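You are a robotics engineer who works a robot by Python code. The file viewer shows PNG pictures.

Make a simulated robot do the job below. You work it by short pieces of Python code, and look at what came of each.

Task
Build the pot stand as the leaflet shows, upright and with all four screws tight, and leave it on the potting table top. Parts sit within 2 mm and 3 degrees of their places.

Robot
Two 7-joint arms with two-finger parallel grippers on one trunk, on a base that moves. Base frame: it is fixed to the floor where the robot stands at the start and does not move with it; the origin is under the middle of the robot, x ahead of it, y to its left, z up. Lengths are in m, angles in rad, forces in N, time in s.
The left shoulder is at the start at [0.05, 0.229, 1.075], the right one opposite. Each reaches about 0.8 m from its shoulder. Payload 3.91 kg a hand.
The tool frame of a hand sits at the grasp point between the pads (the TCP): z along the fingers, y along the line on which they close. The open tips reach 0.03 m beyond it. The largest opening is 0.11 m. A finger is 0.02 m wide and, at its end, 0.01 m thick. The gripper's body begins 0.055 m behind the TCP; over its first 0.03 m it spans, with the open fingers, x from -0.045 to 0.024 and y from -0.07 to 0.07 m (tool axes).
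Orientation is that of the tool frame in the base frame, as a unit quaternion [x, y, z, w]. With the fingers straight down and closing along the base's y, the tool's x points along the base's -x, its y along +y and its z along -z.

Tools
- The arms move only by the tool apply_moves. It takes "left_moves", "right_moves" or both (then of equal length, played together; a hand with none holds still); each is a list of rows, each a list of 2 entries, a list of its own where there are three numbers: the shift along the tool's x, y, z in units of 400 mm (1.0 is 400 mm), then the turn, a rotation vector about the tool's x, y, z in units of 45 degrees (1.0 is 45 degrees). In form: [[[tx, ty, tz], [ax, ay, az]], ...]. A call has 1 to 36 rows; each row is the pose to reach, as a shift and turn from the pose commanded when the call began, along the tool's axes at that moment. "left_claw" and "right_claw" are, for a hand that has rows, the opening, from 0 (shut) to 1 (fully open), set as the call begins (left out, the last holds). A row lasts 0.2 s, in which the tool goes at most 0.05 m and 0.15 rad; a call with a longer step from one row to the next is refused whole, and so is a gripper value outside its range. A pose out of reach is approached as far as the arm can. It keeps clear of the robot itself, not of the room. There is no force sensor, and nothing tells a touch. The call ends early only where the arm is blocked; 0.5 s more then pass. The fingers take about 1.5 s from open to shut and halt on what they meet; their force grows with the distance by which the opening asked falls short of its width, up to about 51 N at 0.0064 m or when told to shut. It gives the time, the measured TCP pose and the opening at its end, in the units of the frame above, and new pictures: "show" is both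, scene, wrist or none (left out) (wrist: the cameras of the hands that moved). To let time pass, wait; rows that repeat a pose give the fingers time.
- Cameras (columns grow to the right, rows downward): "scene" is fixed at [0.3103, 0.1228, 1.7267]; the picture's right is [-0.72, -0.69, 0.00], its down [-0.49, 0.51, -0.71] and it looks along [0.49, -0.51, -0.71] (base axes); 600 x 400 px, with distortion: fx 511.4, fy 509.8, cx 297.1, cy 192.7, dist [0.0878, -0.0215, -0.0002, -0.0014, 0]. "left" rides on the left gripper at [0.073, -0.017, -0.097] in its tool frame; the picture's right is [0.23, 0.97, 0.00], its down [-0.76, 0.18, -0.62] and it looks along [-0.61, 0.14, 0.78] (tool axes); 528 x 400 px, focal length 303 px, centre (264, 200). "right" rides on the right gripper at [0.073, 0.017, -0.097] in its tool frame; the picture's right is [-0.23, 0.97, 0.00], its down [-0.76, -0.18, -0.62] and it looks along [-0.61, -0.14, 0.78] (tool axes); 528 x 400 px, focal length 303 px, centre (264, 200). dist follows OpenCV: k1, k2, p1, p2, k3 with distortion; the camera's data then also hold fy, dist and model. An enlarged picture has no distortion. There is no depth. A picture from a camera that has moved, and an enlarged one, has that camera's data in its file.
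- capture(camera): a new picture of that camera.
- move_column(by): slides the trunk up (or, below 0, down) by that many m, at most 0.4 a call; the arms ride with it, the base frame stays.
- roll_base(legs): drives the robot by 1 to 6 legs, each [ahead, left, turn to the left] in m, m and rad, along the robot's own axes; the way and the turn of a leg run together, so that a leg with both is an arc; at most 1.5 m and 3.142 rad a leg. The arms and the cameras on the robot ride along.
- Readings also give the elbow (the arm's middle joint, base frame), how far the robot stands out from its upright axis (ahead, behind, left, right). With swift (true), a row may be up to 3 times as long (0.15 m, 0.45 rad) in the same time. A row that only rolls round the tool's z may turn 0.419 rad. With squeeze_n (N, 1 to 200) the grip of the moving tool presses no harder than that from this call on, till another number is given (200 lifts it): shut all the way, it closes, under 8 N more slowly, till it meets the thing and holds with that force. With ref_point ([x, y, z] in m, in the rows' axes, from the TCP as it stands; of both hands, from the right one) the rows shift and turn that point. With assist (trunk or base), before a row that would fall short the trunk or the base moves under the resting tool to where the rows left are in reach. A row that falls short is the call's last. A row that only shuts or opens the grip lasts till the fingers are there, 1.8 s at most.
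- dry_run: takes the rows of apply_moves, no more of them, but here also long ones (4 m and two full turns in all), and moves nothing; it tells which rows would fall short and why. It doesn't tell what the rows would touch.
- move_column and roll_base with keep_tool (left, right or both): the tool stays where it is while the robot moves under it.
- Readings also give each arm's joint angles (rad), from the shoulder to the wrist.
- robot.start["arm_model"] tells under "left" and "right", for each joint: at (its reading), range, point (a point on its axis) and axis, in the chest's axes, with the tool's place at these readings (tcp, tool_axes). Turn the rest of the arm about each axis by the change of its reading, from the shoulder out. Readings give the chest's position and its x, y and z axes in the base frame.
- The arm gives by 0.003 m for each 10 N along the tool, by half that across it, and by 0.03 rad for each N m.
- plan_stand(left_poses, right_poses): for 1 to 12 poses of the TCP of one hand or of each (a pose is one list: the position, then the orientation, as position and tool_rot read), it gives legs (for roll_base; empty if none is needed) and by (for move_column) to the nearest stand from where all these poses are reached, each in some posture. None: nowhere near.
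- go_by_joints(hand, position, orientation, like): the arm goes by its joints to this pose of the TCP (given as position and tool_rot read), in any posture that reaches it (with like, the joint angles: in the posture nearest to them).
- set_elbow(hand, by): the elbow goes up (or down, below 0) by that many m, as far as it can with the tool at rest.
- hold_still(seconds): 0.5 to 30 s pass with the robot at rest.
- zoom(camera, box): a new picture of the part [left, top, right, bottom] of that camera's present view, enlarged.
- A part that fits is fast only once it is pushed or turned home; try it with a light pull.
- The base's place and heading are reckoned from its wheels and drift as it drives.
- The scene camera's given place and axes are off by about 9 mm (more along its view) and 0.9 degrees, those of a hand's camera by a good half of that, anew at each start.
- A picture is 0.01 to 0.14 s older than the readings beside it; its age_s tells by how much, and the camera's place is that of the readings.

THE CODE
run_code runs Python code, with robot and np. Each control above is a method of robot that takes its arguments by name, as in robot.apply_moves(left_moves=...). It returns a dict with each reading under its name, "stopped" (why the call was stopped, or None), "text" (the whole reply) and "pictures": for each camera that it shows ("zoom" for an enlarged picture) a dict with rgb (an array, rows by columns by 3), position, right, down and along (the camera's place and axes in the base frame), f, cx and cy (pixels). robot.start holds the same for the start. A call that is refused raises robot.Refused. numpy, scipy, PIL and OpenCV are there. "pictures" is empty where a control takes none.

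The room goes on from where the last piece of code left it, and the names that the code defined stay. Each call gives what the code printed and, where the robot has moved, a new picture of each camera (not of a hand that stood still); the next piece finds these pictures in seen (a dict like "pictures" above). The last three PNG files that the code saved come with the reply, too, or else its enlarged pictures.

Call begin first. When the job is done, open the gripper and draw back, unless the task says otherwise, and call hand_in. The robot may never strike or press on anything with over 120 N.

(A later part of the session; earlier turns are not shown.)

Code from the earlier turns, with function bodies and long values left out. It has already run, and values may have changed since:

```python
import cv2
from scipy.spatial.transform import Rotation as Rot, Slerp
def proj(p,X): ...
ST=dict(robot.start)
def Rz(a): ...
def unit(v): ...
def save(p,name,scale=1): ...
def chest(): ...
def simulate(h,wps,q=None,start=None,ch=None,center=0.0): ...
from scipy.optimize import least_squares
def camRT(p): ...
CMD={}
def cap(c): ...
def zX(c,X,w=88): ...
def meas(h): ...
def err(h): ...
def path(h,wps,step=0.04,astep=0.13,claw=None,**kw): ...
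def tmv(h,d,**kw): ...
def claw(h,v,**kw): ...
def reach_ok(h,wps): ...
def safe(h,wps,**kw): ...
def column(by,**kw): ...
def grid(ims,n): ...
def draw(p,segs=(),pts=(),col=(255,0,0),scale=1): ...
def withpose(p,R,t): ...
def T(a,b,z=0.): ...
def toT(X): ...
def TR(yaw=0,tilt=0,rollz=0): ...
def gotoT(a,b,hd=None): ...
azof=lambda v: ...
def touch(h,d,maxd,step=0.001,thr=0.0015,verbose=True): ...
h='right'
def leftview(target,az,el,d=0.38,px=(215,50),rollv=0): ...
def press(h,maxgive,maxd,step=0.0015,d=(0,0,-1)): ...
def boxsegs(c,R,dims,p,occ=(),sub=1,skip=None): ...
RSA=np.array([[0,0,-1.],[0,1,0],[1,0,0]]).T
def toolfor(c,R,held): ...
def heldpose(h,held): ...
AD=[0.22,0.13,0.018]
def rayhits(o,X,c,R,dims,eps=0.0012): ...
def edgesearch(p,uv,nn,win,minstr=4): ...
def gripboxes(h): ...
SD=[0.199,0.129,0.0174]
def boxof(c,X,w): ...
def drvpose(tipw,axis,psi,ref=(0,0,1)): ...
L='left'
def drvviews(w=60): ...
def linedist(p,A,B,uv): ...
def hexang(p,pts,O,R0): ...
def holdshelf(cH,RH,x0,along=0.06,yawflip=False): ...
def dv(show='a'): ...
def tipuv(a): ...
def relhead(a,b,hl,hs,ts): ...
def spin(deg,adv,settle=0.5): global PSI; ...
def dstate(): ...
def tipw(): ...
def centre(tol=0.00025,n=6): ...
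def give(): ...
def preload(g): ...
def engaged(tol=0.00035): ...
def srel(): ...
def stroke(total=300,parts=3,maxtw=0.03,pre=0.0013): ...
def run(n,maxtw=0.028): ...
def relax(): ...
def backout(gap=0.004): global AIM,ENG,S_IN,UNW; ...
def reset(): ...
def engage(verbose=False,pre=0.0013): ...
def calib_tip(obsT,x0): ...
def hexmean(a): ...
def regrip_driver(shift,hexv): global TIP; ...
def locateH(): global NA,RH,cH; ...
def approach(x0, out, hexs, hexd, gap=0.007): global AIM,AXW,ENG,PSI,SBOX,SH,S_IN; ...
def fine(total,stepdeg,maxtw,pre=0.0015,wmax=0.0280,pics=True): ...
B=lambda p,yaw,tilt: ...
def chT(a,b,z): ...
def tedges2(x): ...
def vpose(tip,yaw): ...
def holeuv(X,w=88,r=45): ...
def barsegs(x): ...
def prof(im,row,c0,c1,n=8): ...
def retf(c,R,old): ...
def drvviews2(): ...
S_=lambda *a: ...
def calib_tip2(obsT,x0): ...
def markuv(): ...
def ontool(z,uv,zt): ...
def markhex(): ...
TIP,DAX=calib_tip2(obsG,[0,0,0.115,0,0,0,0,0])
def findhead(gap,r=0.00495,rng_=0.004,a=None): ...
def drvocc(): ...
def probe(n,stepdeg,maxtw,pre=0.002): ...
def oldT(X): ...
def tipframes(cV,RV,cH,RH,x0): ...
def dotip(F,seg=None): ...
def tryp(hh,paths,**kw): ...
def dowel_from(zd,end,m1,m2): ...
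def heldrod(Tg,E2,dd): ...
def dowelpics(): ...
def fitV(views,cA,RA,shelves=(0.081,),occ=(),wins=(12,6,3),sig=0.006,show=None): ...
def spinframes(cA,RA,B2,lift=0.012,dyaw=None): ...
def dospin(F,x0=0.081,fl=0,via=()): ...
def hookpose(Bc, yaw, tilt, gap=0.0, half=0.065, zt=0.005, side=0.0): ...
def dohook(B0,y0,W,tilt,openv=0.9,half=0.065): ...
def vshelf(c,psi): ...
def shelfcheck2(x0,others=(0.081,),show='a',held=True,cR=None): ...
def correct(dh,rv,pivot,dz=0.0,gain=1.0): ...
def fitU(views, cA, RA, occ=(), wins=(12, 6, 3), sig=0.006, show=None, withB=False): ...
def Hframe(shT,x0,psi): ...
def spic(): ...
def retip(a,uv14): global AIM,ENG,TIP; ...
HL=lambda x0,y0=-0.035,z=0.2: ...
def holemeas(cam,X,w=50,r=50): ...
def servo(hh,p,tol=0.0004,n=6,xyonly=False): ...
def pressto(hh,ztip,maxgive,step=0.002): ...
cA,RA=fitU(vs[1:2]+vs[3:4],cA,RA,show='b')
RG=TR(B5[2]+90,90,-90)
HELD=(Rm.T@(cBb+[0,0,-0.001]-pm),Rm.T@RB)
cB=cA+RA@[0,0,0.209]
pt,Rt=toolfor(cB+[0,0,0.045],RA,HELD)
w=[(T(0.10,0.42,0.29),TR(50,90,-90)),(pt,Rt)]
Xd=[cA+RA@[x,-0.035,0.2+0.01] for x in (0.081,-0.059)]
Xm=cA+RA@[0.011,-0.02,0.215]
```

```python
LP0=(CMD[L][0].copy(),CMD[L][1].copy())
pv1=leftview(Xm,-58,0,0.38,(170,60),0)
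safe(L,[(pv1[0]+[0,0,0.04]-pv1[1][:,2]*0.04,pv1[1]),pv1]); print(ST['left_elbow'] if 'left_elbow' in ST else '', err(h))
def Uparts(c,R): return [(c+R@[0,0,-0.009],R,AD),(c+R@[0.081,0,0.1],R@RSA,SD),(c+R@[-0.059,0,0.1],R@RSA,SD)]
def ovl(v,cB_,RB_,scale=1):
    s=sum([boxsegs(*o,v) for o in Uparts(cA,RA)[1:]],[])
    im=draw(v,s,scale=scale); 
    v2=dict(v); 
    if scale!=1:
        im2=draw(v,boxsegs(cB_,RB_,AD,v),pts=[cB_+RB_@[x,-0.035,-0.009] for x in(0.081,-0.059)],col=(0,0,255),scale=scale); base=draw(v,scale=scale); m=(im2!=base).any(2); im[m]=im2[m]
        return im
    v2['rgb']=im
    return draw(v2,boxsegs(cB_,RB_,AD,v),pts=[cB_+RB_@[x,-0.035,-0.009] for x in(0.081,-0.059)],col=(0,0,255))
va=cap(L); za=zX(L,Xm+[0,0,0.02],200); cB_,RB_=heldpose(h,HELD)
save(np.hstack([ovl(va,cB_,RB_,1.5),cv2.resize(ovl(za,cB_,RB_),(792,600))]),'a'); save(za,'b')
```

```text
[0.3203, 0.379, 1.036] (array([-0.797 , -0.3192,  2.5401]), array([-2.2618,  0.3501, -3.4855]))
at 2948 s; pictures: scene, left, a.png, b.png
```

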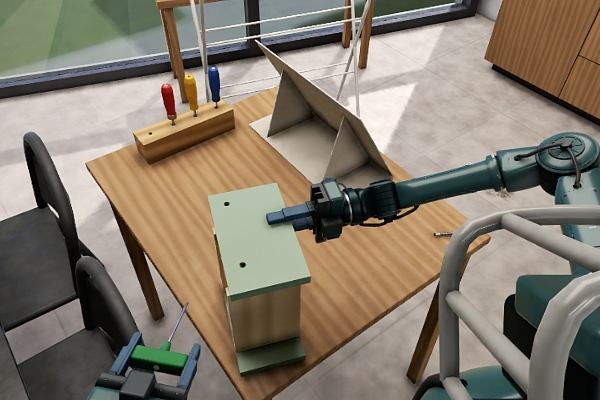

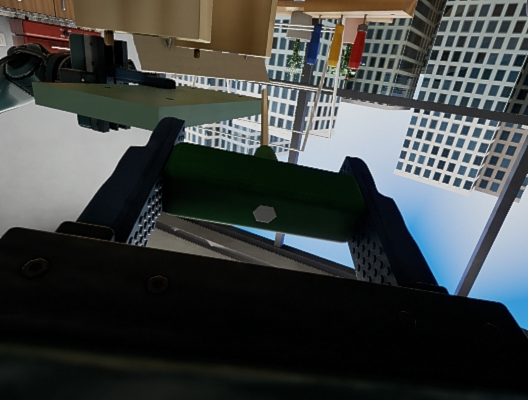

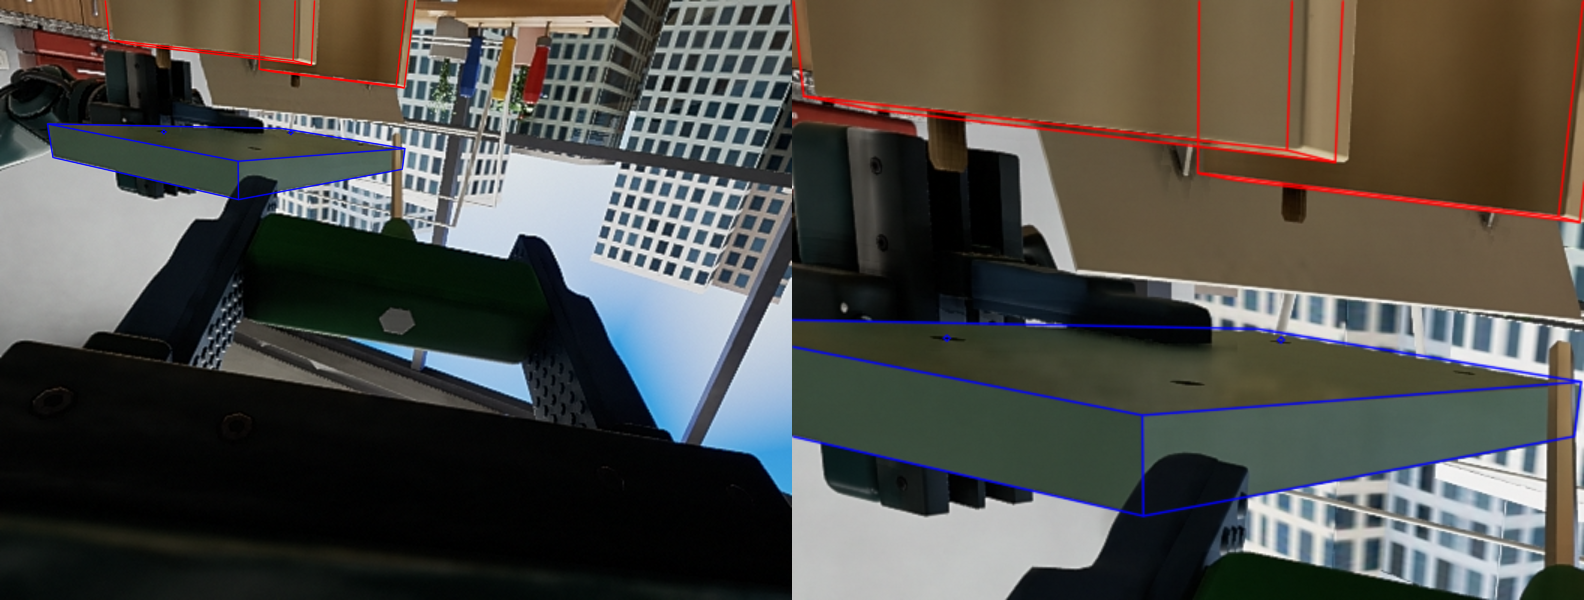

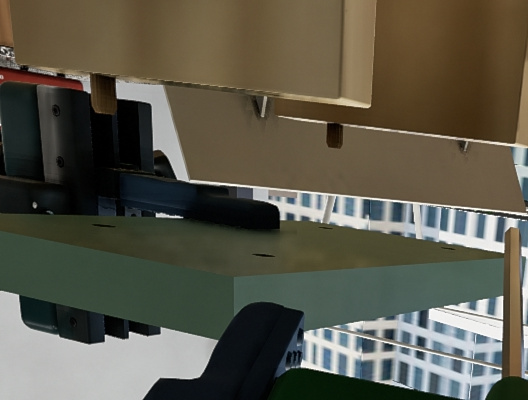

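```python
def jointfit2(objs,views,vsig=None,wins=(12,6,3),occs=None,spacing=0.003,show=None,verbose=True):
    # objs: dicts c,R,parts[(p,Q,dims)],sig
    no,nv=len(objs),len(views); x=np.zeros(6*(no+nv))
    if vsig is None: vsig=[[0.001]*3+[0.002]*3 if 'T' in p else [0.006]*3+[0.004]*3 for p in views]
    sig=np.maximum(np.concatenate([o['sig'] for o in objs]+list(vsig)),1e-7)
    cen=np.mean([o['c'] for o in objs],0)
    def state(x):
        O=[(o['c']+x[6*i:6*i+3],Rot.from_rotvec(x[6*i+3:6*i+6]).as_matrix()@o['R']) for i,o in enumerate(objs)]; V=[]
        for k,p in enumerate(views):
            d=x[6*(no+k):6*(no+k+1)]; R,t=camRT(p); Q=Rot.from_rotvec(d[3:]).as_matrix(); V.append(withpose(p,Q@R,cen+Q@(t-cen)+d[:3]))
        return O,V
    for win in wins:
        O,V=state(x); E=[]
        PB=[(i,O[i][0]+O[i][1]@pp,O[i][1]@Q,d) for i,o in enumerate(objs) for pp,Q,d in o['parts']]
        for k,p in enumerate(V):
            H,W=p['rgb'].shape[:2]
            for m_,(i,ci,Ri,di) in enumerate(PB):
                c,R=O[i]; Xs=[];Ds=[]
                for A,B_ in boxsegs(ci,Ri,di,p):
                    Ln=np.linalg.norm(B_-A); n=max(5,int(Ln/spacing)); t=np.linspace(0.003/Ln,1-0.003/Ln,n); Xs.append(A+(B_-A)*t[:,None]); Ds.append(np.tile(unit(B_-A),(n,1)))
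                if not Xs: continue
                X=np.vstack(Xs);D=np.vstack(Ds); m=(X-p['position'])@p['along']>0.03; X,D=X[m],D[m]
                if not len(X): continue
                uv=proj(p,X); m=(uv[:,0]>win+2)&(uv[:,0]<W-win-3)&(uv[:,1]>win+2)&(uv[:,1]<H-win-3)
                for j,o2 in enumerate(PB):
                    if j!=m_: m&=~rayhits(p['position'],X,*o2[1:])
                for b in (occs[k] if occs else ()): m&=~rayhits(p['position'],X,*b)
                X,D,uv=X[m],D[m],uv[m]
                if not len(X): continue
                tg=proj(p,X+D*0.001)-uv; tg/=np.linalg.norm(tg,axis=1)[:,None]; nn=np.c_[-tg[:,1],tg[:,0]]
                q,ok=edgesearch(views[k],uv,nn,win,minstr=2.5)
                if ok.any(): E.append((k,i,(X[ok]-c)@R,q[ok],nn[ok]))
        def f(x):
            O,V=state(x)
            r=np.concatenate([((proj(V[k],O[i][0]+Xl@O[i][1].T)-q)*nn).sum(1) for k,i,Xl,q,nn in E])
            s=max(0.7,win/4); r=np.sign(r)*s*np.sqrt(np.log1p((r/s)**2))
            return np.r_[r/1.5,x/sig]
        s=least_squares(f,x,x_scale=sig,max_nfev=12); x=s.x
    O,V=state(x); r=np.abs(s.fun[:-len(x)])*1.5
    if verbose: print('joint n',len(r),'med',round(float(np.median(r)),2),'inl',round(float(np.mean(r<0.8)),2))
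    if show:
        ims=[]
        for k,p in enumerate(V):
            im=np.ascontiguousarray(p['rgb']).copy()
            for kk,i,Xl,q,nn in E:
                if kk==k:
                    for u in proj(p,O[i][0]+Xl@O[i][1].T): cv2.circle(im,tuple(np.round(u*16).astype(int).tolist()),12,[(255,0,0),(0,0,255)][i%2],-1,cv2.LINE_AA,4)
            ims.append(im)
        save(grid(ims,min(3,len(ims))),show)
    return O,V
I3=np.eye(3)
UP_=[(np.array([0,0,-0.209]),I3,AD),(np.array([0.081,0,-0.1]),RSA,SD),(np.array([-0.059,0,-0.1]),RSA,SD)]   # origin at the shelf-top plane
def relB(O):
    (cU,RU),(cB,RB)=O
    hs=[RU.T@(cB+RB@[x,-0.035,-0.009]-cU)-[x,-0.035,0] for x in(0.081,-0.059)]; rv=Rot.from_matrix(RU.T@RB).as_rotvec()
    print('holes (A axes mm)',np.round(np.array(hs)*1000,1).tolist(),'rot deg',np.round(np.degrees(rv),2)); return RU@np.mean(hs,0),RU@rv
occa=gripboxes(h)+drvocc(); va_=[va,za,zX(L,Xd[1],100),zX(L,Xd[0],100)]
pv2=leftview(Xm,-92,4,0.38,(170,60),0)
print(reach_ok(L,[pv2])); safe(L,[pv2]); print(err(h),chest()[0])
occb=gripboxes(h)+drvocc(); vb_=[cap(L),zX(L,Xm+[0,0,0.02],220),zX(L,Xd[1],100),zX(L,Xd[0],100)]
sc_=[zX('scene',cA+[0,0,0.14],300)]; vr=cap(h)
cB_,RB_=heldpose(h,HELD)
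O,V=jointfit2([dict(c=cA+RA@[0,0,0.2],R=RA,parts=UP_,sig=[0.004,0.004,0.001,0.002,0.002,0.015]),dict(c=cB_,R=RB_,parts=[(np.zeros(3),I3,AD)],sig=[0.001]*3+[0.008]*3)],va_[:2]+vb_[:2]+sc_+[vr],occs=[occa]*2+[occb]*4,show='a',wins=(14,7,3))
print(relB(O),(O[0][0]-cA-RA@[0,0,0.2])*1000,(O[1][0]-cB_)*1000)
```

```text
(True, 'every row is in reach')
(array([-0.7971, -0.2792,  2.5397]), array([-2.2618,  0.3282, -3.4878])) [ 0.1994 -0.1243  1.1558]
joint n 2896 med 0.35 inl 0.78
holes (A axes mm) [[0.5, 0.1, 48.5], [0.5, -3.1, 47.8]] rot deg [-0.1  -0.28  1.29]
(array([-0.0002, -0.0016,  0.0482]), array([-0.0039, -0.0035,  0.0225])) [ 1.0682  1.2567 -0.4566] [0.6842 0.1256 0.2026]
at 2951 s; pictures: scene, left, a.png
```

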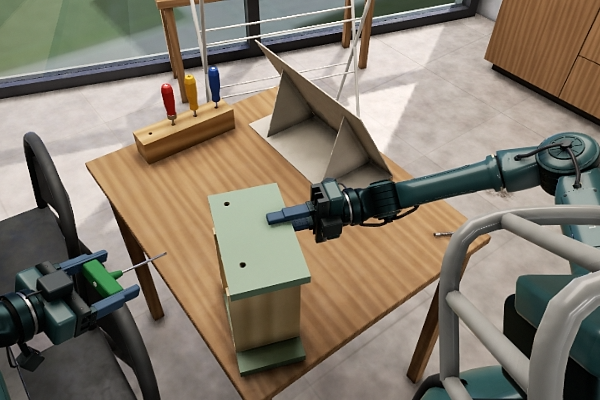

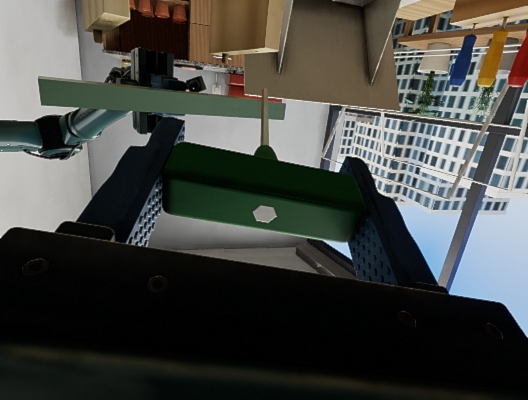

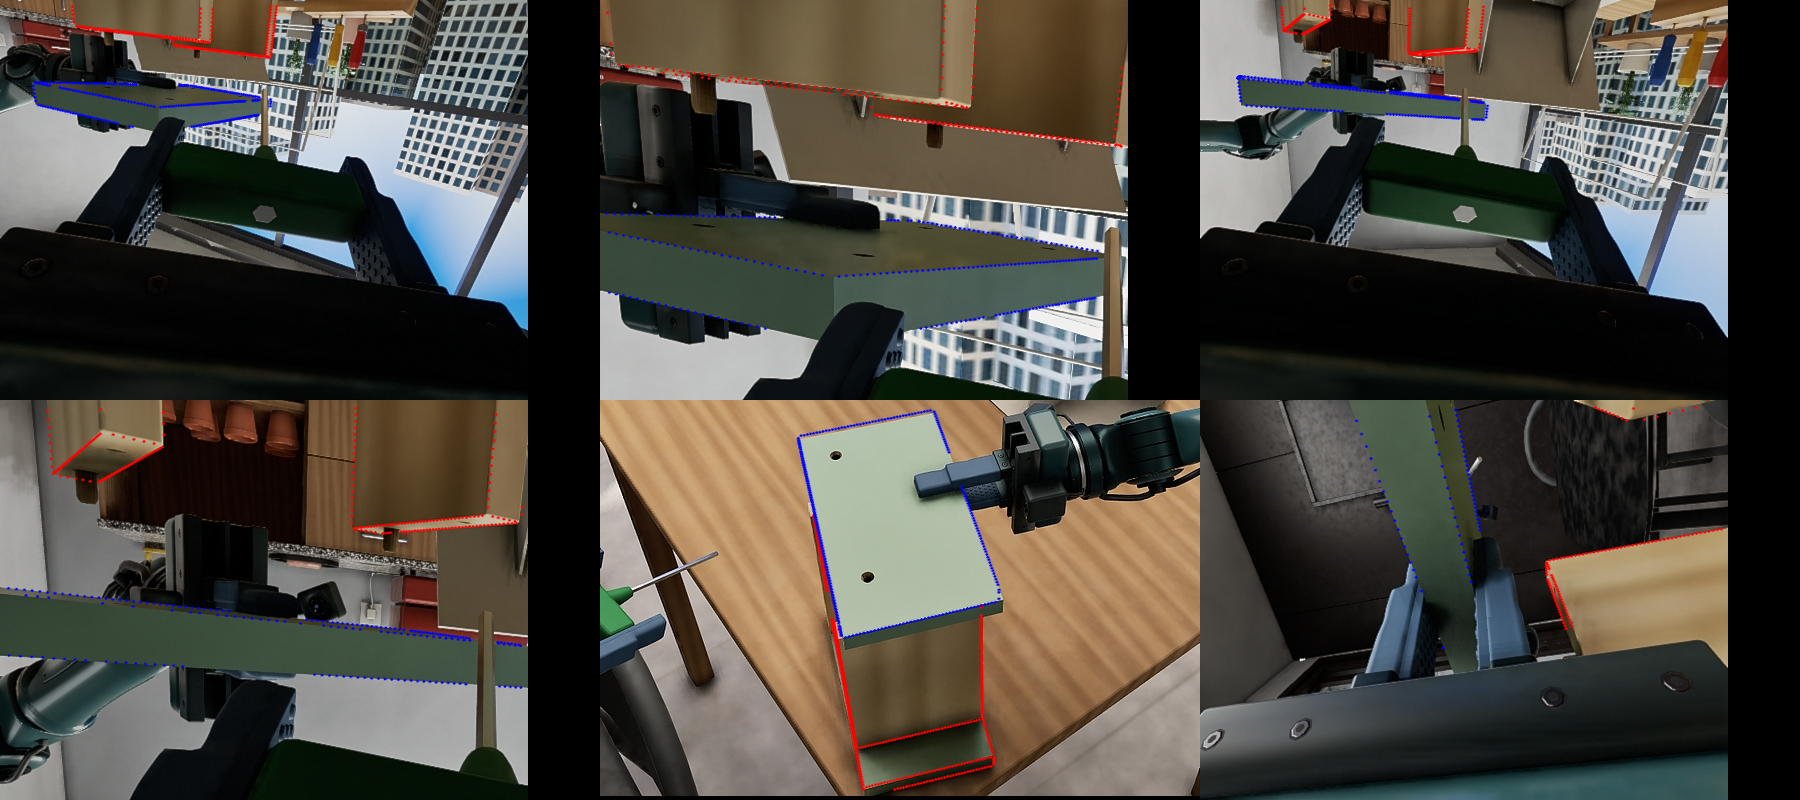

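```python
def setU(O):
    global cA,RA
    cU,RU=O[0]; RA=Rz(azof(RU[:,0])); cA=np.array([cU[0],cU[1],cA[2]])
dh,rv=relB(O); setU(O)
piv=O[1][0]+O[1][1]@[0.011,-0.035,-0.009]
correct(dh,rv,piv,dz=-0.031)
def measB(pvs,show='a',wins=(8,4,2.5)):
    vs=[];oc=[]
    for pv in pvs:
        if pv is not None: safe(L,[pv])
        o=gripboxes(h)+drvocc(); n=[cap(L),zX(L,cA+RA@[0.011,0.0,0.205],230)]; vs+=n; oc+=[o]*2
    vs+=[zX('scene',cA+[0,0,0.14],300),cap(h)]; oc+=[o]*2
    cB_,RB_=heldpose(h,HELD)
    O,V=jointfit2([dict(c=cA+RA@[0,0,0.2],R=RA,parts=UP_,sig=[0.003,0.003,0.001,0.002,0.002,0.015]),dict(c=cB_,R=RB_,parts=[(np.zeros(3),I3,AD)],sig=[0.001]*3+[0.008]*3)],vs,occs=oc,show=show,wins=wins)
    return O,V
zb=[zX(L,Xd[1],66),zX(L,Xd[0],66)]
O,V=measB([None,pv1]); dh,rv=relB(O)
za=[zX(L,Xd[1],66),zX(L,Xd[0],66)]
save(grid([z['rgb'] for z in zb+za],2),'b')
```

```text
holes (A axes mm) [[0.5, 0.1, 48.5], [0.5, -3.1, 47.8]] rot deg [-0.1  -0.28  1.29]
joint n 3063 med 0.3 inl 0.86
holes (A axes mm) [[-2.7, -0.3, 15.0], [-2.7, -1.0, 15.9]] rot deg [0.11 0.39 0.28]
at 2956 s; pictures: scene, right, left, a.png, b.png
```

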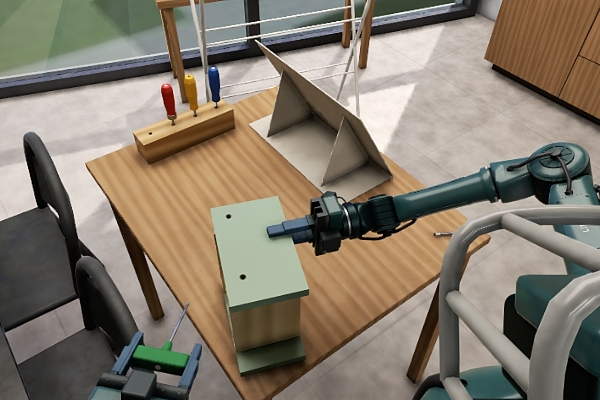

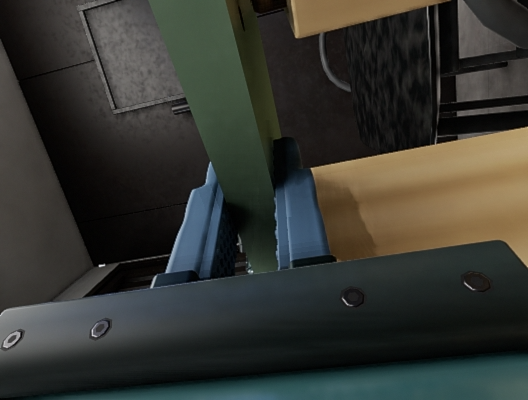

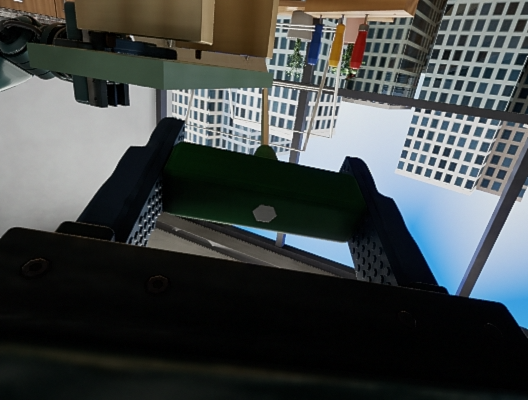

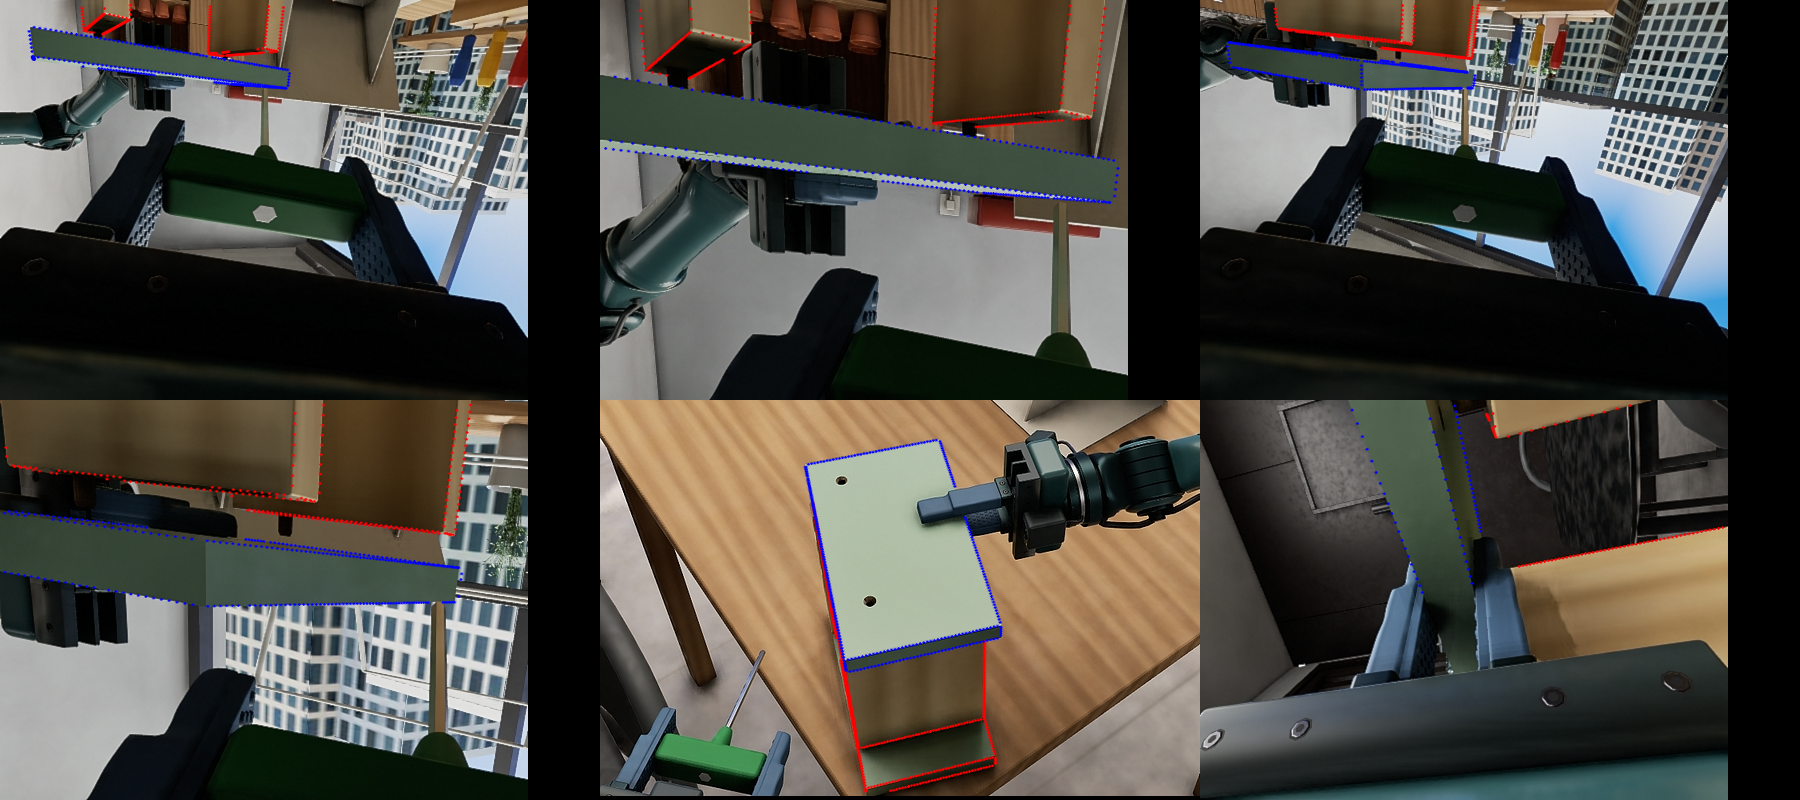

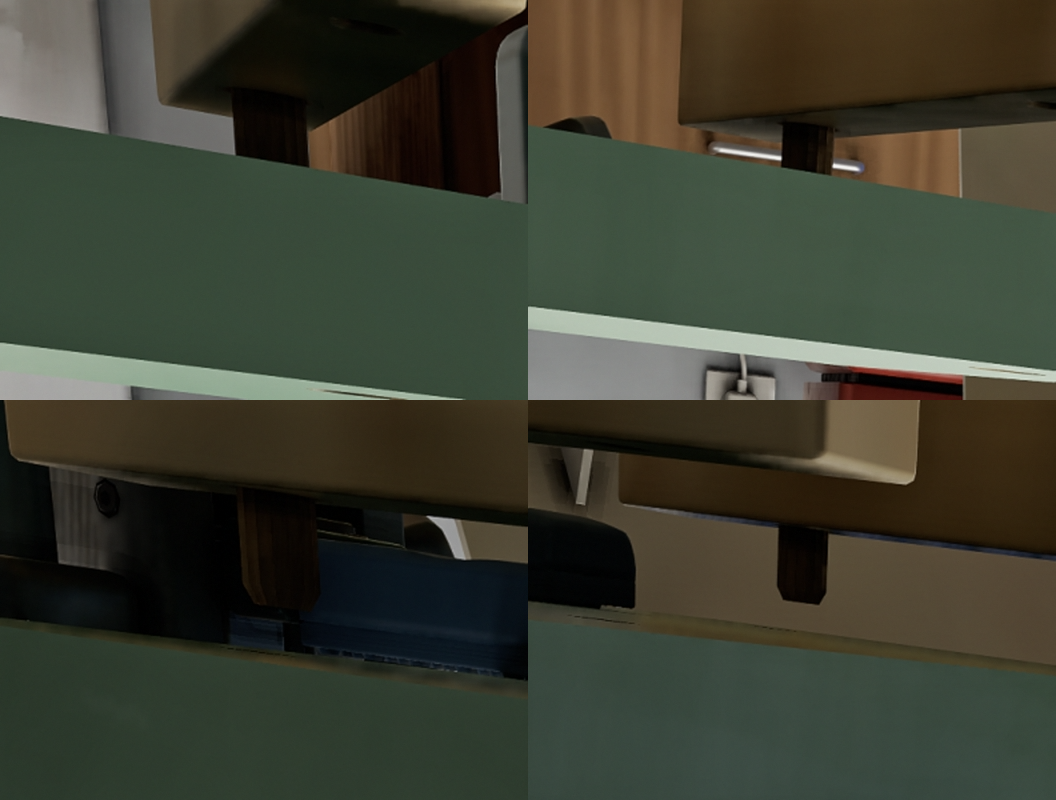

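```python
setU(O); piv=O[1][0]+O[1][1]@[0.011,-0.035,-0.009]
p_before=meas(h)[0].copy(); correct(dh,rv,piv,dz=0.0); print('moved',RA.T@(meas(h)[0]-p_before)*1000,err(h))
Xm=cA+RA@[0.011,-0.02,0.215]
pv1=leftview(Xm,-56,-4,0.37,(170,60),0); pv2=leftview(Xm,-88,-3,0.37,(170,60),0)
print(reach_ok(L,[pv1]),reach_ok(L,[pv1,pv2]))
Xd=[cA+RA@[x,-0.035,0.2+0.01] for x in (0.081,-0.059)]
safe(L,[pv1]); za=[zX(L,Xd[1],55),zX(L,Xd[0],55)]
O,V=measB([None,pv2]); dh,rv=relB(O)
zb=[zX(L,Xd[1],55),zX(L,Xd[0],55)]
def bright(im,g=0.55): return (255*(im/255.)**g).astype(np.uint8)
save(grid([bright(z['rgb']) for z in za+zb],2),'b')
```

```text
moved [ 2.647   1.0679 -0.3877] (array([-1.2333, -0.4041, -0.244 ]), array([ 0.6302, -2.5221, -3.3782]))
(True, 'every row is in reach') (True, 'every row is in reach')
joint n 2748 med 0.24 inl 0.93
holes (A axes mm) [[-0.1, -1.4, 15.6], [-0.1, 0.4, 14.9]] rot deg [ 0.04 -0.28 -0.71]
at 2960 s; pictures: scene, left, a.png, b.png
```

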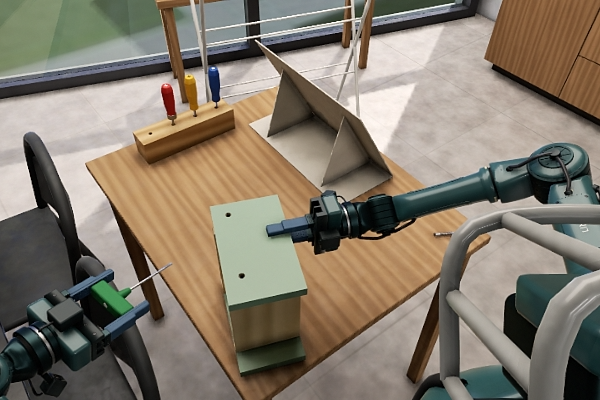

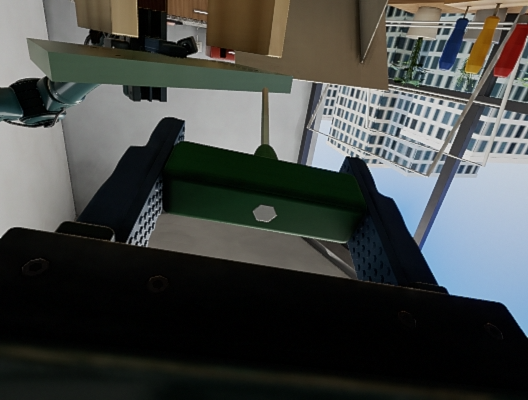

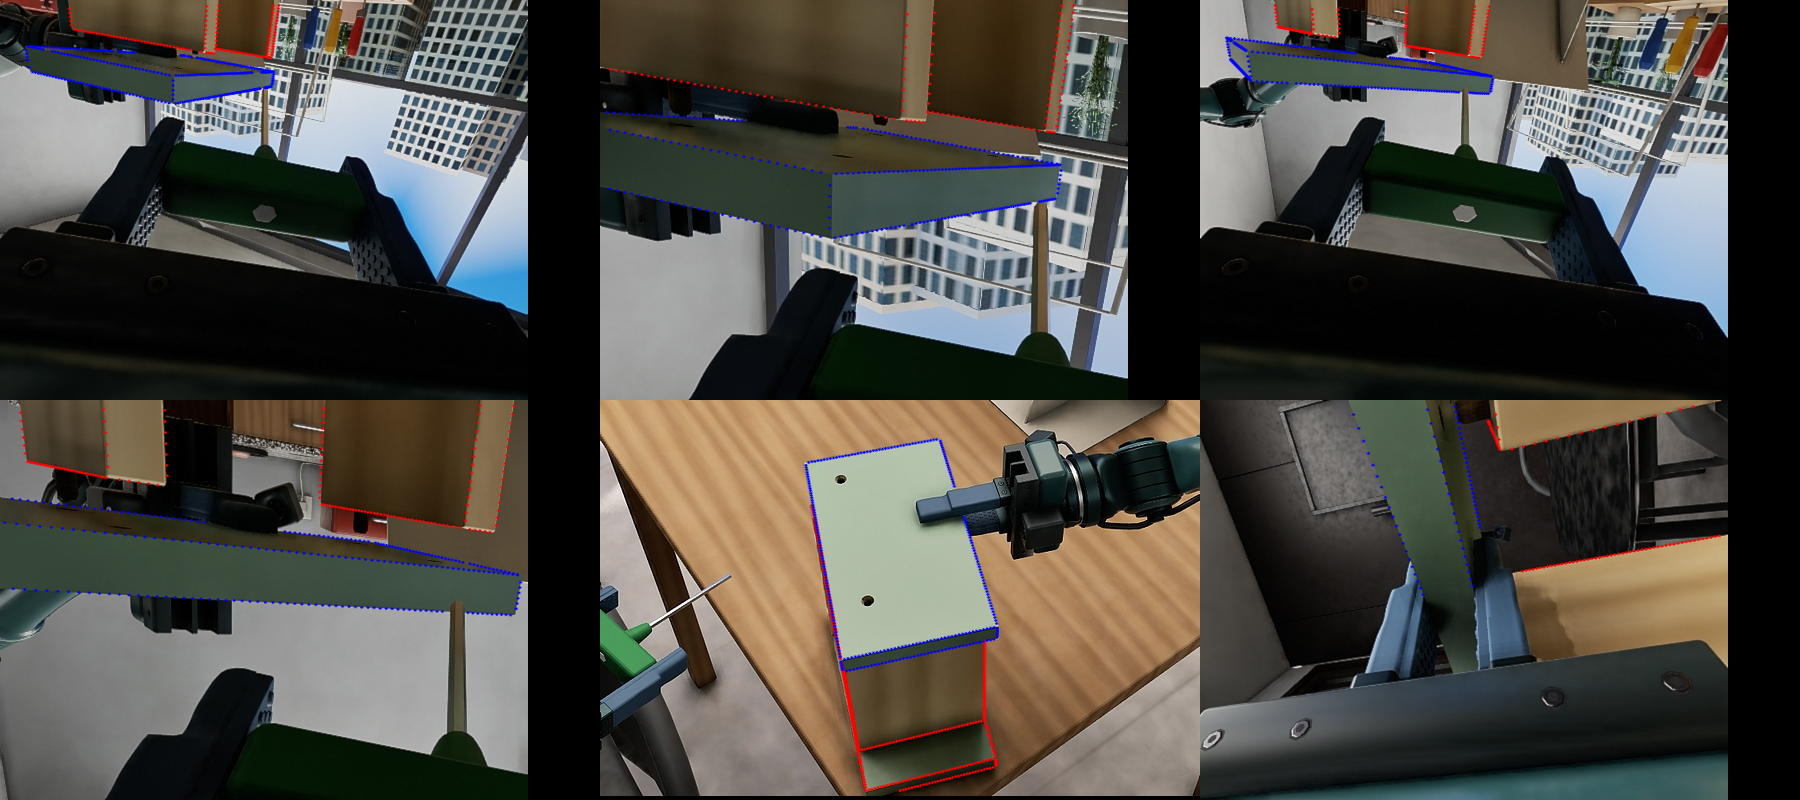

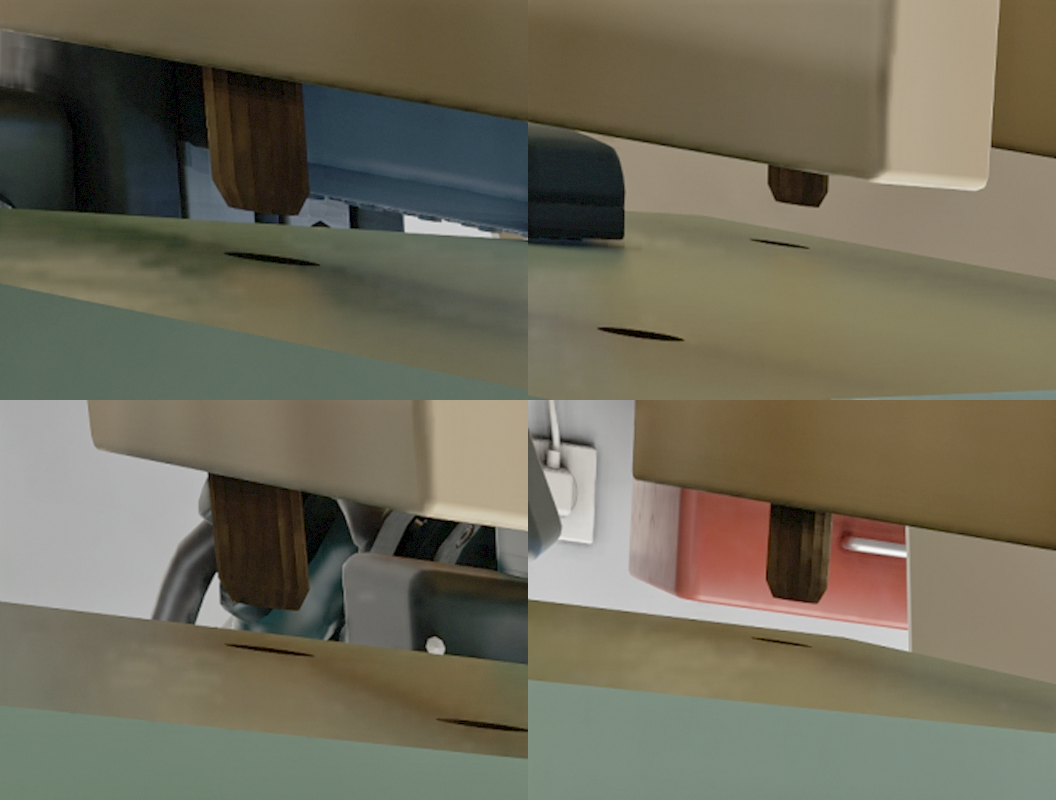

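```python
def servo6(hh,p,R,n=8,tol=0.0003,atol=0.0015,g=0.6):
    for i in range(n):
        pm,Rm=meas(hh); e=p-pm; rv=Rot.from_matrix(R@Rm.T).as_rotvec()
        if np.linalg.norm(e)<tol and np.linalg.norm(rv)<atol: break
        pc,Rc=CMD[hh]; path(hh,[(pc+e*g,Rot.from_rotvec(rv*g).as_matrix()@Rc)])
    pm,Rm=meas(hh); return np.round((pm-p)*1000,1),np.round(Rot.from_matrix(Rm@R.T).as_rotvec()*1000,1),i
setU(O)
piv=O[1][0]+O[1][1]@[0.011,-0.035,-0.009]
pm,Rm=meas(h); Q=Rot.from_rotvec(RA@np.radians([0,0.25,1.05])).as_matrix()
pT=piv+Q@(pm-piv)+RA@[0.0003,0.00055,-0.001]; RT=Q@Rm
print(servo6(h,pT,RT))
def lookD(first,second):
    zs=[]
    for pv in (first,second):
        safe(L,[pv]); zs+= [zX(L,Xd[1],55),zX(L,Xd[0],55)]
    return zs
zs=lookD(pv2,pv1); save(grid([bright(z['rgb']) for z in zs[2:]+zs[:2]],2),'b'); print(meas(h)[0]-pT)
```

```text
(array([ 0.5, -0.1,  0.6]), array([-1. , -2.9,  0.4]), 7)
[ 0.0004 -0.0001 -0.0001]
at 2971 s; pictures: scene, left, b.png
```

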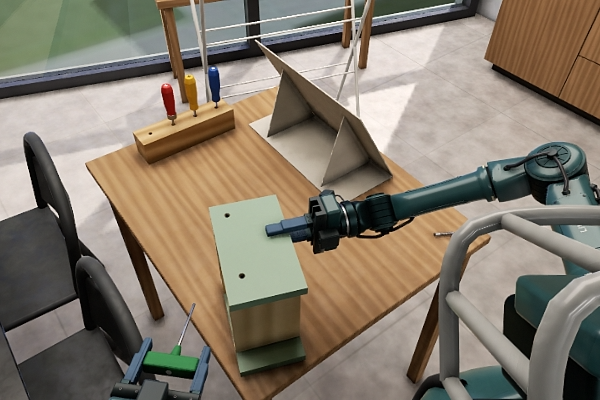

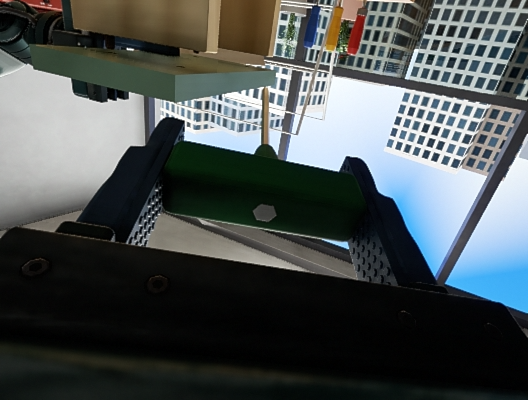

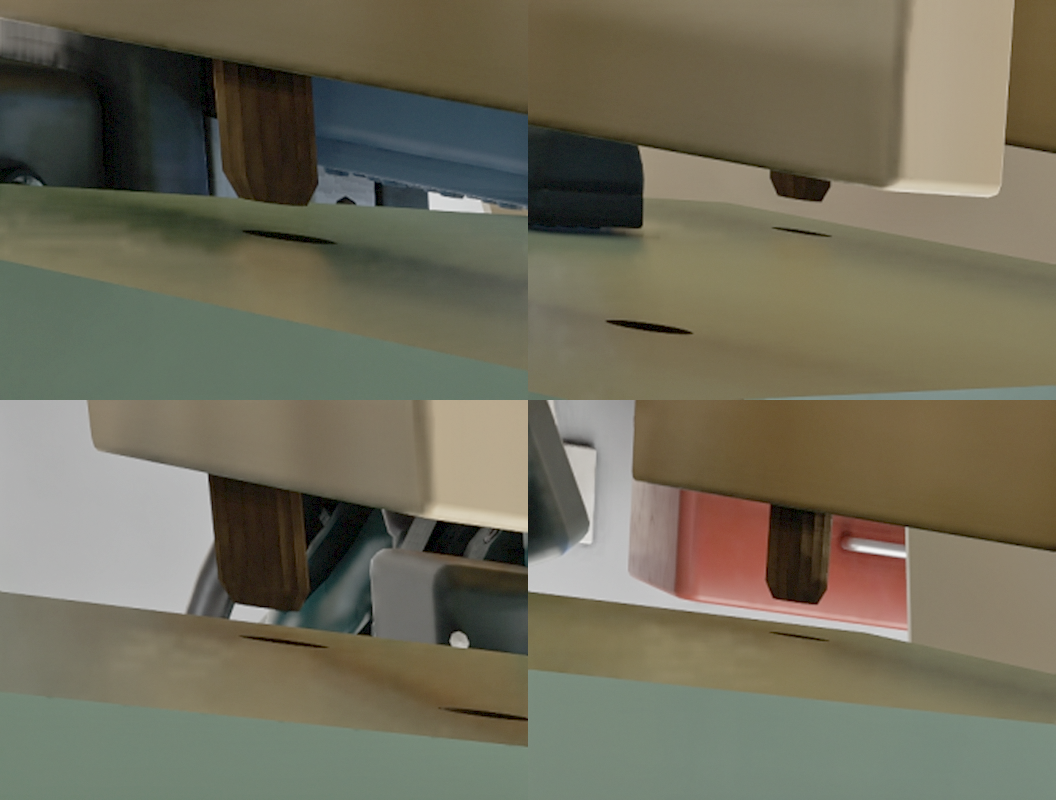

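```python
pm,Rm=meas(h); pT=pm+RA@[-0.0009,-0.00015,-0.002]; RT=Rm.copy()
print(servo6(h,pT,RT,n=6))
z1=[zX(L,Xd[1],55),zX(L,Xd[0],55)]
e,hit=touch(h,[0,0,-1],0.008,step=0.001,thr=0.002)
print((meas(h)[0]-pT)*1000,err(h))
z2=[zX(L,Xd[1],55),zX(L,Xd[0],55)]
save(grid([bright(z['rgb']) for z in z1+z2],2),'b')
```

```text
(array([-0. ,  0.3, -0.6]), array([ 0.5, -0.3,  0.4]), 5)
touch [-0.1, -0.4, 0.6, 1.1, 1.4, 2.3] at [ 0.7217 -0.2589  1.0139]
[-0.2818  0.4027 -4.2544] (array([-2.2895,  0.1277,  2.5179]), array([ 4.0227,  3.3635, -0.7942]))
at 2983 s; pictures: scene, right, b.png
```

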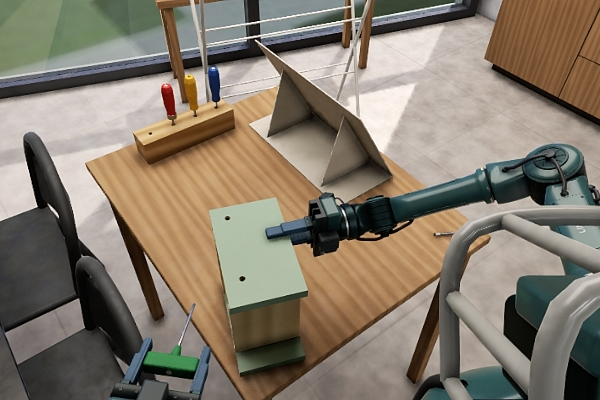

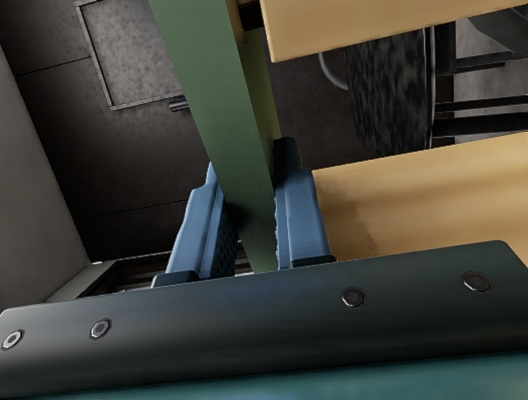

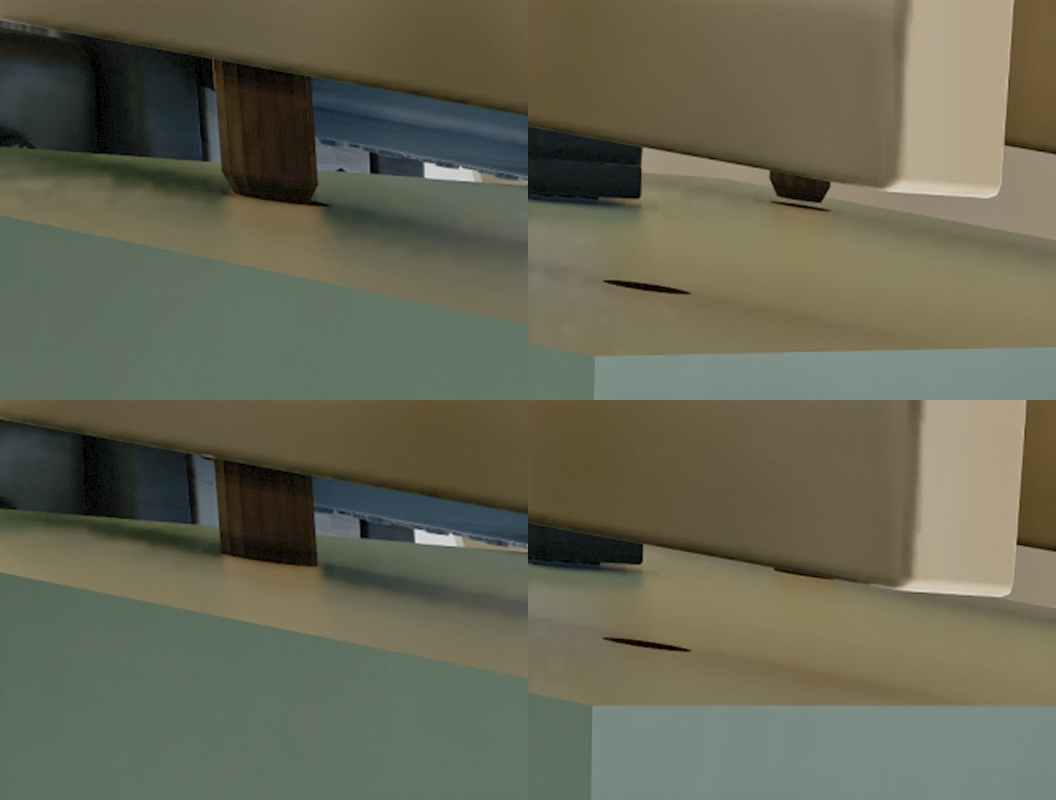

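```python
lg=press(h,0.006,0.014,step=0.001)
print((meas(h)[0]-pT)*1000,err(h),ST['right_grip_width'])
z2=[zX(L,Xd[1],80),zX(L,Xd[0],80),zX(L,Xm,240),cap(h)]
save(grid([bright(z['rgb']) for z in z2],2),'b')
```

```text
travel,give [(-0.0, 1.0), (-0.1, 2.1), (-0.1, 3.1), (1.1, 2.9), (1.4, 3.6), (1.2, 4.8), (1.4, 5.6), (1.4, 6.6)]
[-0.459   0.2965 -5.6727] (array([-2.4666,  0.0215,  9.0996]), array([ 9.7648,  1.171 , -1.3838])) 0.0176
at 2990 s; pictures: scene, b.png
```

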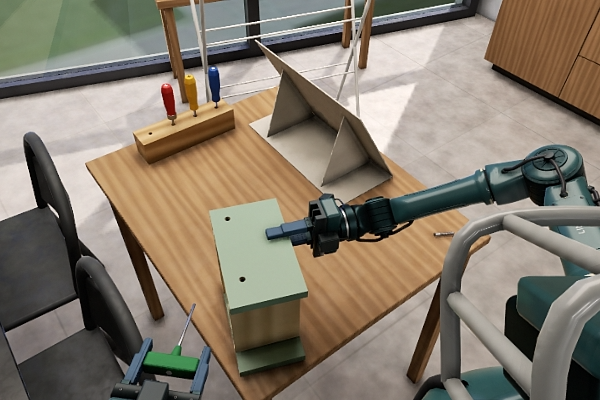

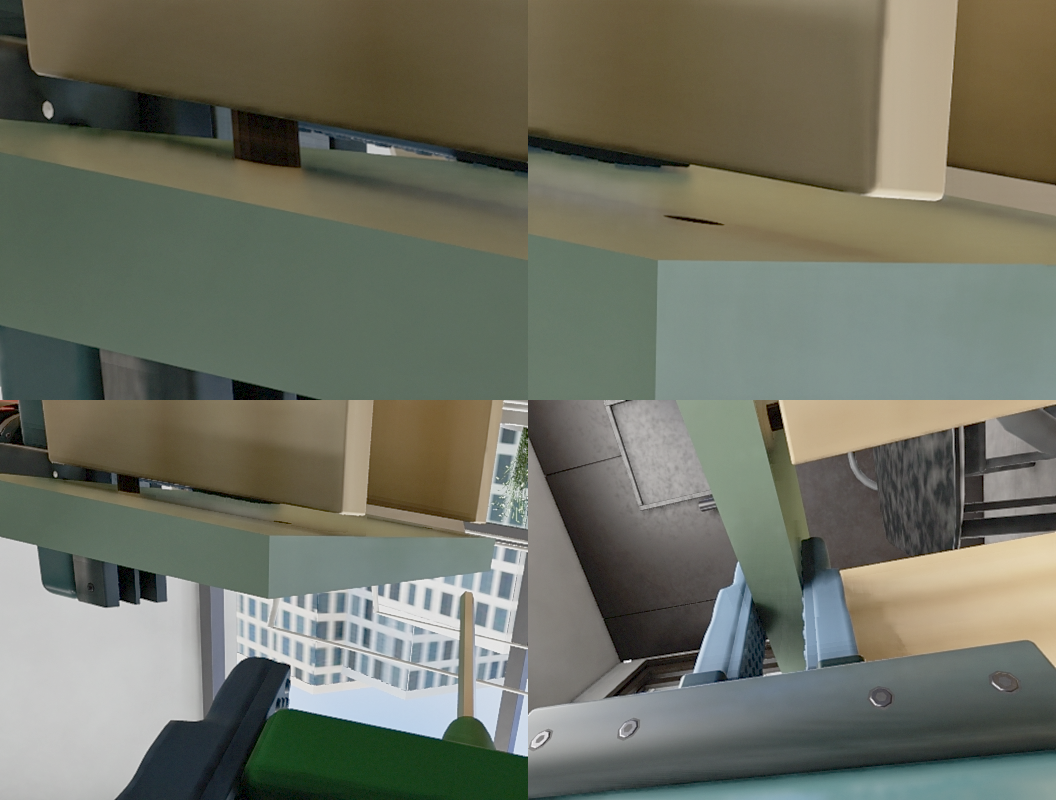

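```python
pm,Rm=meas(h); path(h,[(pm+[0,0,-0.0005],Rm)],step=0.003); print(err(h))
claw(h,0.4); tmv(h,[0,0,-0.075],step=0.015)
z2=[zX(L,Xd[1],80),zX(L,Xm,240)]
save(grid([bright(z['rgb']) for z in z2],2),'b')
ZS=cA[2]+0.2   # shelf-top plane
top=lambda x,y=-0.035,dz=0: cA+RA@[x,y,0.218+dz]
for az in [70,40,10,-20]:
    Rv=TR(az,0); w=[(CMD[h][0]+[0,0,0.06],CMD[h][1]),(top(0.011,-0.07,0.11),TR((az+70)/2,45,-45)),(top(0.011,-0.035,0.07),Rv),(top(0.081,-0.035,0.02),Rv),(top(-0.059,-0.035,0.02),Rv)]
    print(az,reach_ok(h,w),simulate(h,w))
```

```text
(array([ 0.1101, -0.2421,  0.1931]), array([-7.0014,  2.0483,  0.0933]))
70 (False, 'right hand would fall short: row 2, 3, 4, 5 (row 2: joint 3, 7 at its end (1 is at the shoulder); short by 0.044 m and 0.611 rad; another posture of the arm reaches the last pose; with assist the robot looks for a place from which the rows are in reach)') (array([ 2.9671, -0.4014, -2.5656,  2.0463, -1.8425, -0.7509,  3.002 ]), np.float64(0.7010382231272702), np.float64(0.0))
40 (False, 'right hand would fall short: row 2, 3, 5 (row 2: joint 3, 7 at its end (1 is at the shoulder); short by 0.036 m and 0.524 rad; another posture of the arm reaches the last pose; with assist the robot looks for a place from which the rows are in reach)') (array([ 2.9671, -0.4014, -2.5656,  2.0625, -1.7497, -0.5393,  3.002 ]), np.float64(0.753175477948069), np.float64(0.0))
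10 (False, 'right hand would fall short: row 3, 4, 5 (row 3: joint 3, 7 at its end (1 is at the shoulder); short by 0.037 m and 1.03 rad; another posture of the arm reaches the last pose; with assist the robot looks for a place from which the rows are in reach)') (array([ 2.6495, -0.3915, -2.5656,  1.6165,  0.2805,  0.9393,  3.002 ]), np.float64(0.2281055719498356), np.float64(0.0))
-20 (False, 'right hand would fall short: row 3, 4, 5 (row 3: joint 6, 7 at its end (1 is at the shoulder); short by 0.044 m and 1.449 rad; another posture of the arm reaches the last pose; with assist the robot looks for a place from which the rows are in reach)') (array([ 0.8476, -0.4014, -0.3765,  1.7754, -2.8623,  2.0071,  3.002 ]), np.float64(0.4413173380675502), np.float64(0.0))
at 2994 s; pictures: scene, right, b.png
```

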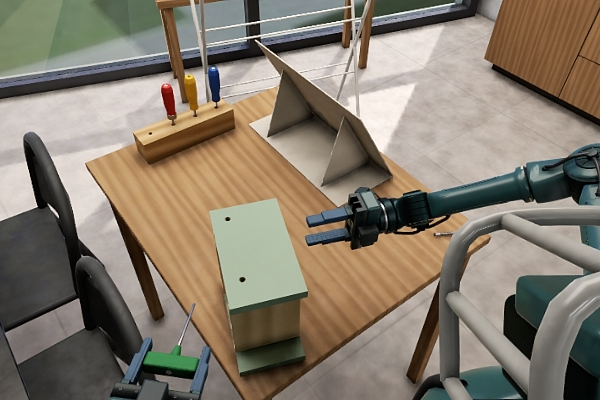

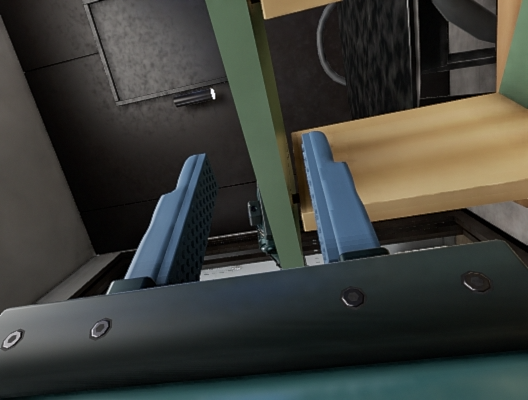

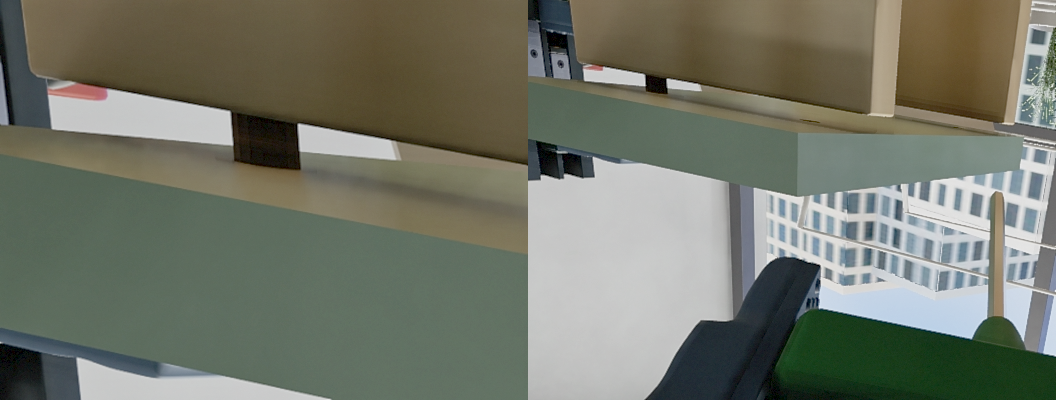

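```python
safe(h,[(T(0.08,0.36,0.27),TR(50,90,-90)),(T(0.08,0.30,0.27),TR(15,90,-90))])
column(1.26-chest()[0][2]); print(chest()[0],toT(meas(h)[0]))
for az in [25,10,-20]:
    Rv=TR(az,0); w=[(T(0.08,0.32,0.36),TR(10,45,-45)),(T(0.1,0.4,0.36),TR(az,10)),(top(0.011,-0.035,0.07),Rv),(top(0.081,-0.035,0.02),Rv),(top(-0.059,-0.035,0.02),Rv)]
    print(az,reach_ok(h,w),simulate(h,w))
```

```text
[ 0.1989 -0.1244  1.2564] [0.0776 0.2988 0.3759]
25 (True, 'every row is in reach') (array([ 1.7326,  0.2595, -1.8813,  1.5325,  1.7429, -1.3119,  0.7985]), np.float64(7.28491488670593e-08), np.float64(0.11617917214974005))
10 (True, 'every row is in reach') (array([ 1.7121,  0.2655, -1.8538,  1.5325,  1.7205, -1.3329,  1.0639]), np.float64(7.28491488670593e-08), np.float64(0.11617917214974005))
-20 (True, 'every row is in reach') (array([ 1.6674,  0.2765, -1.7942,  1.5324,  1.673 , -1.3784,  1.5934]), np.float64(7.28491488670593e-08), np.float64(0.11617917214974005))
at 2999 s; pictures: scene, right, left
```

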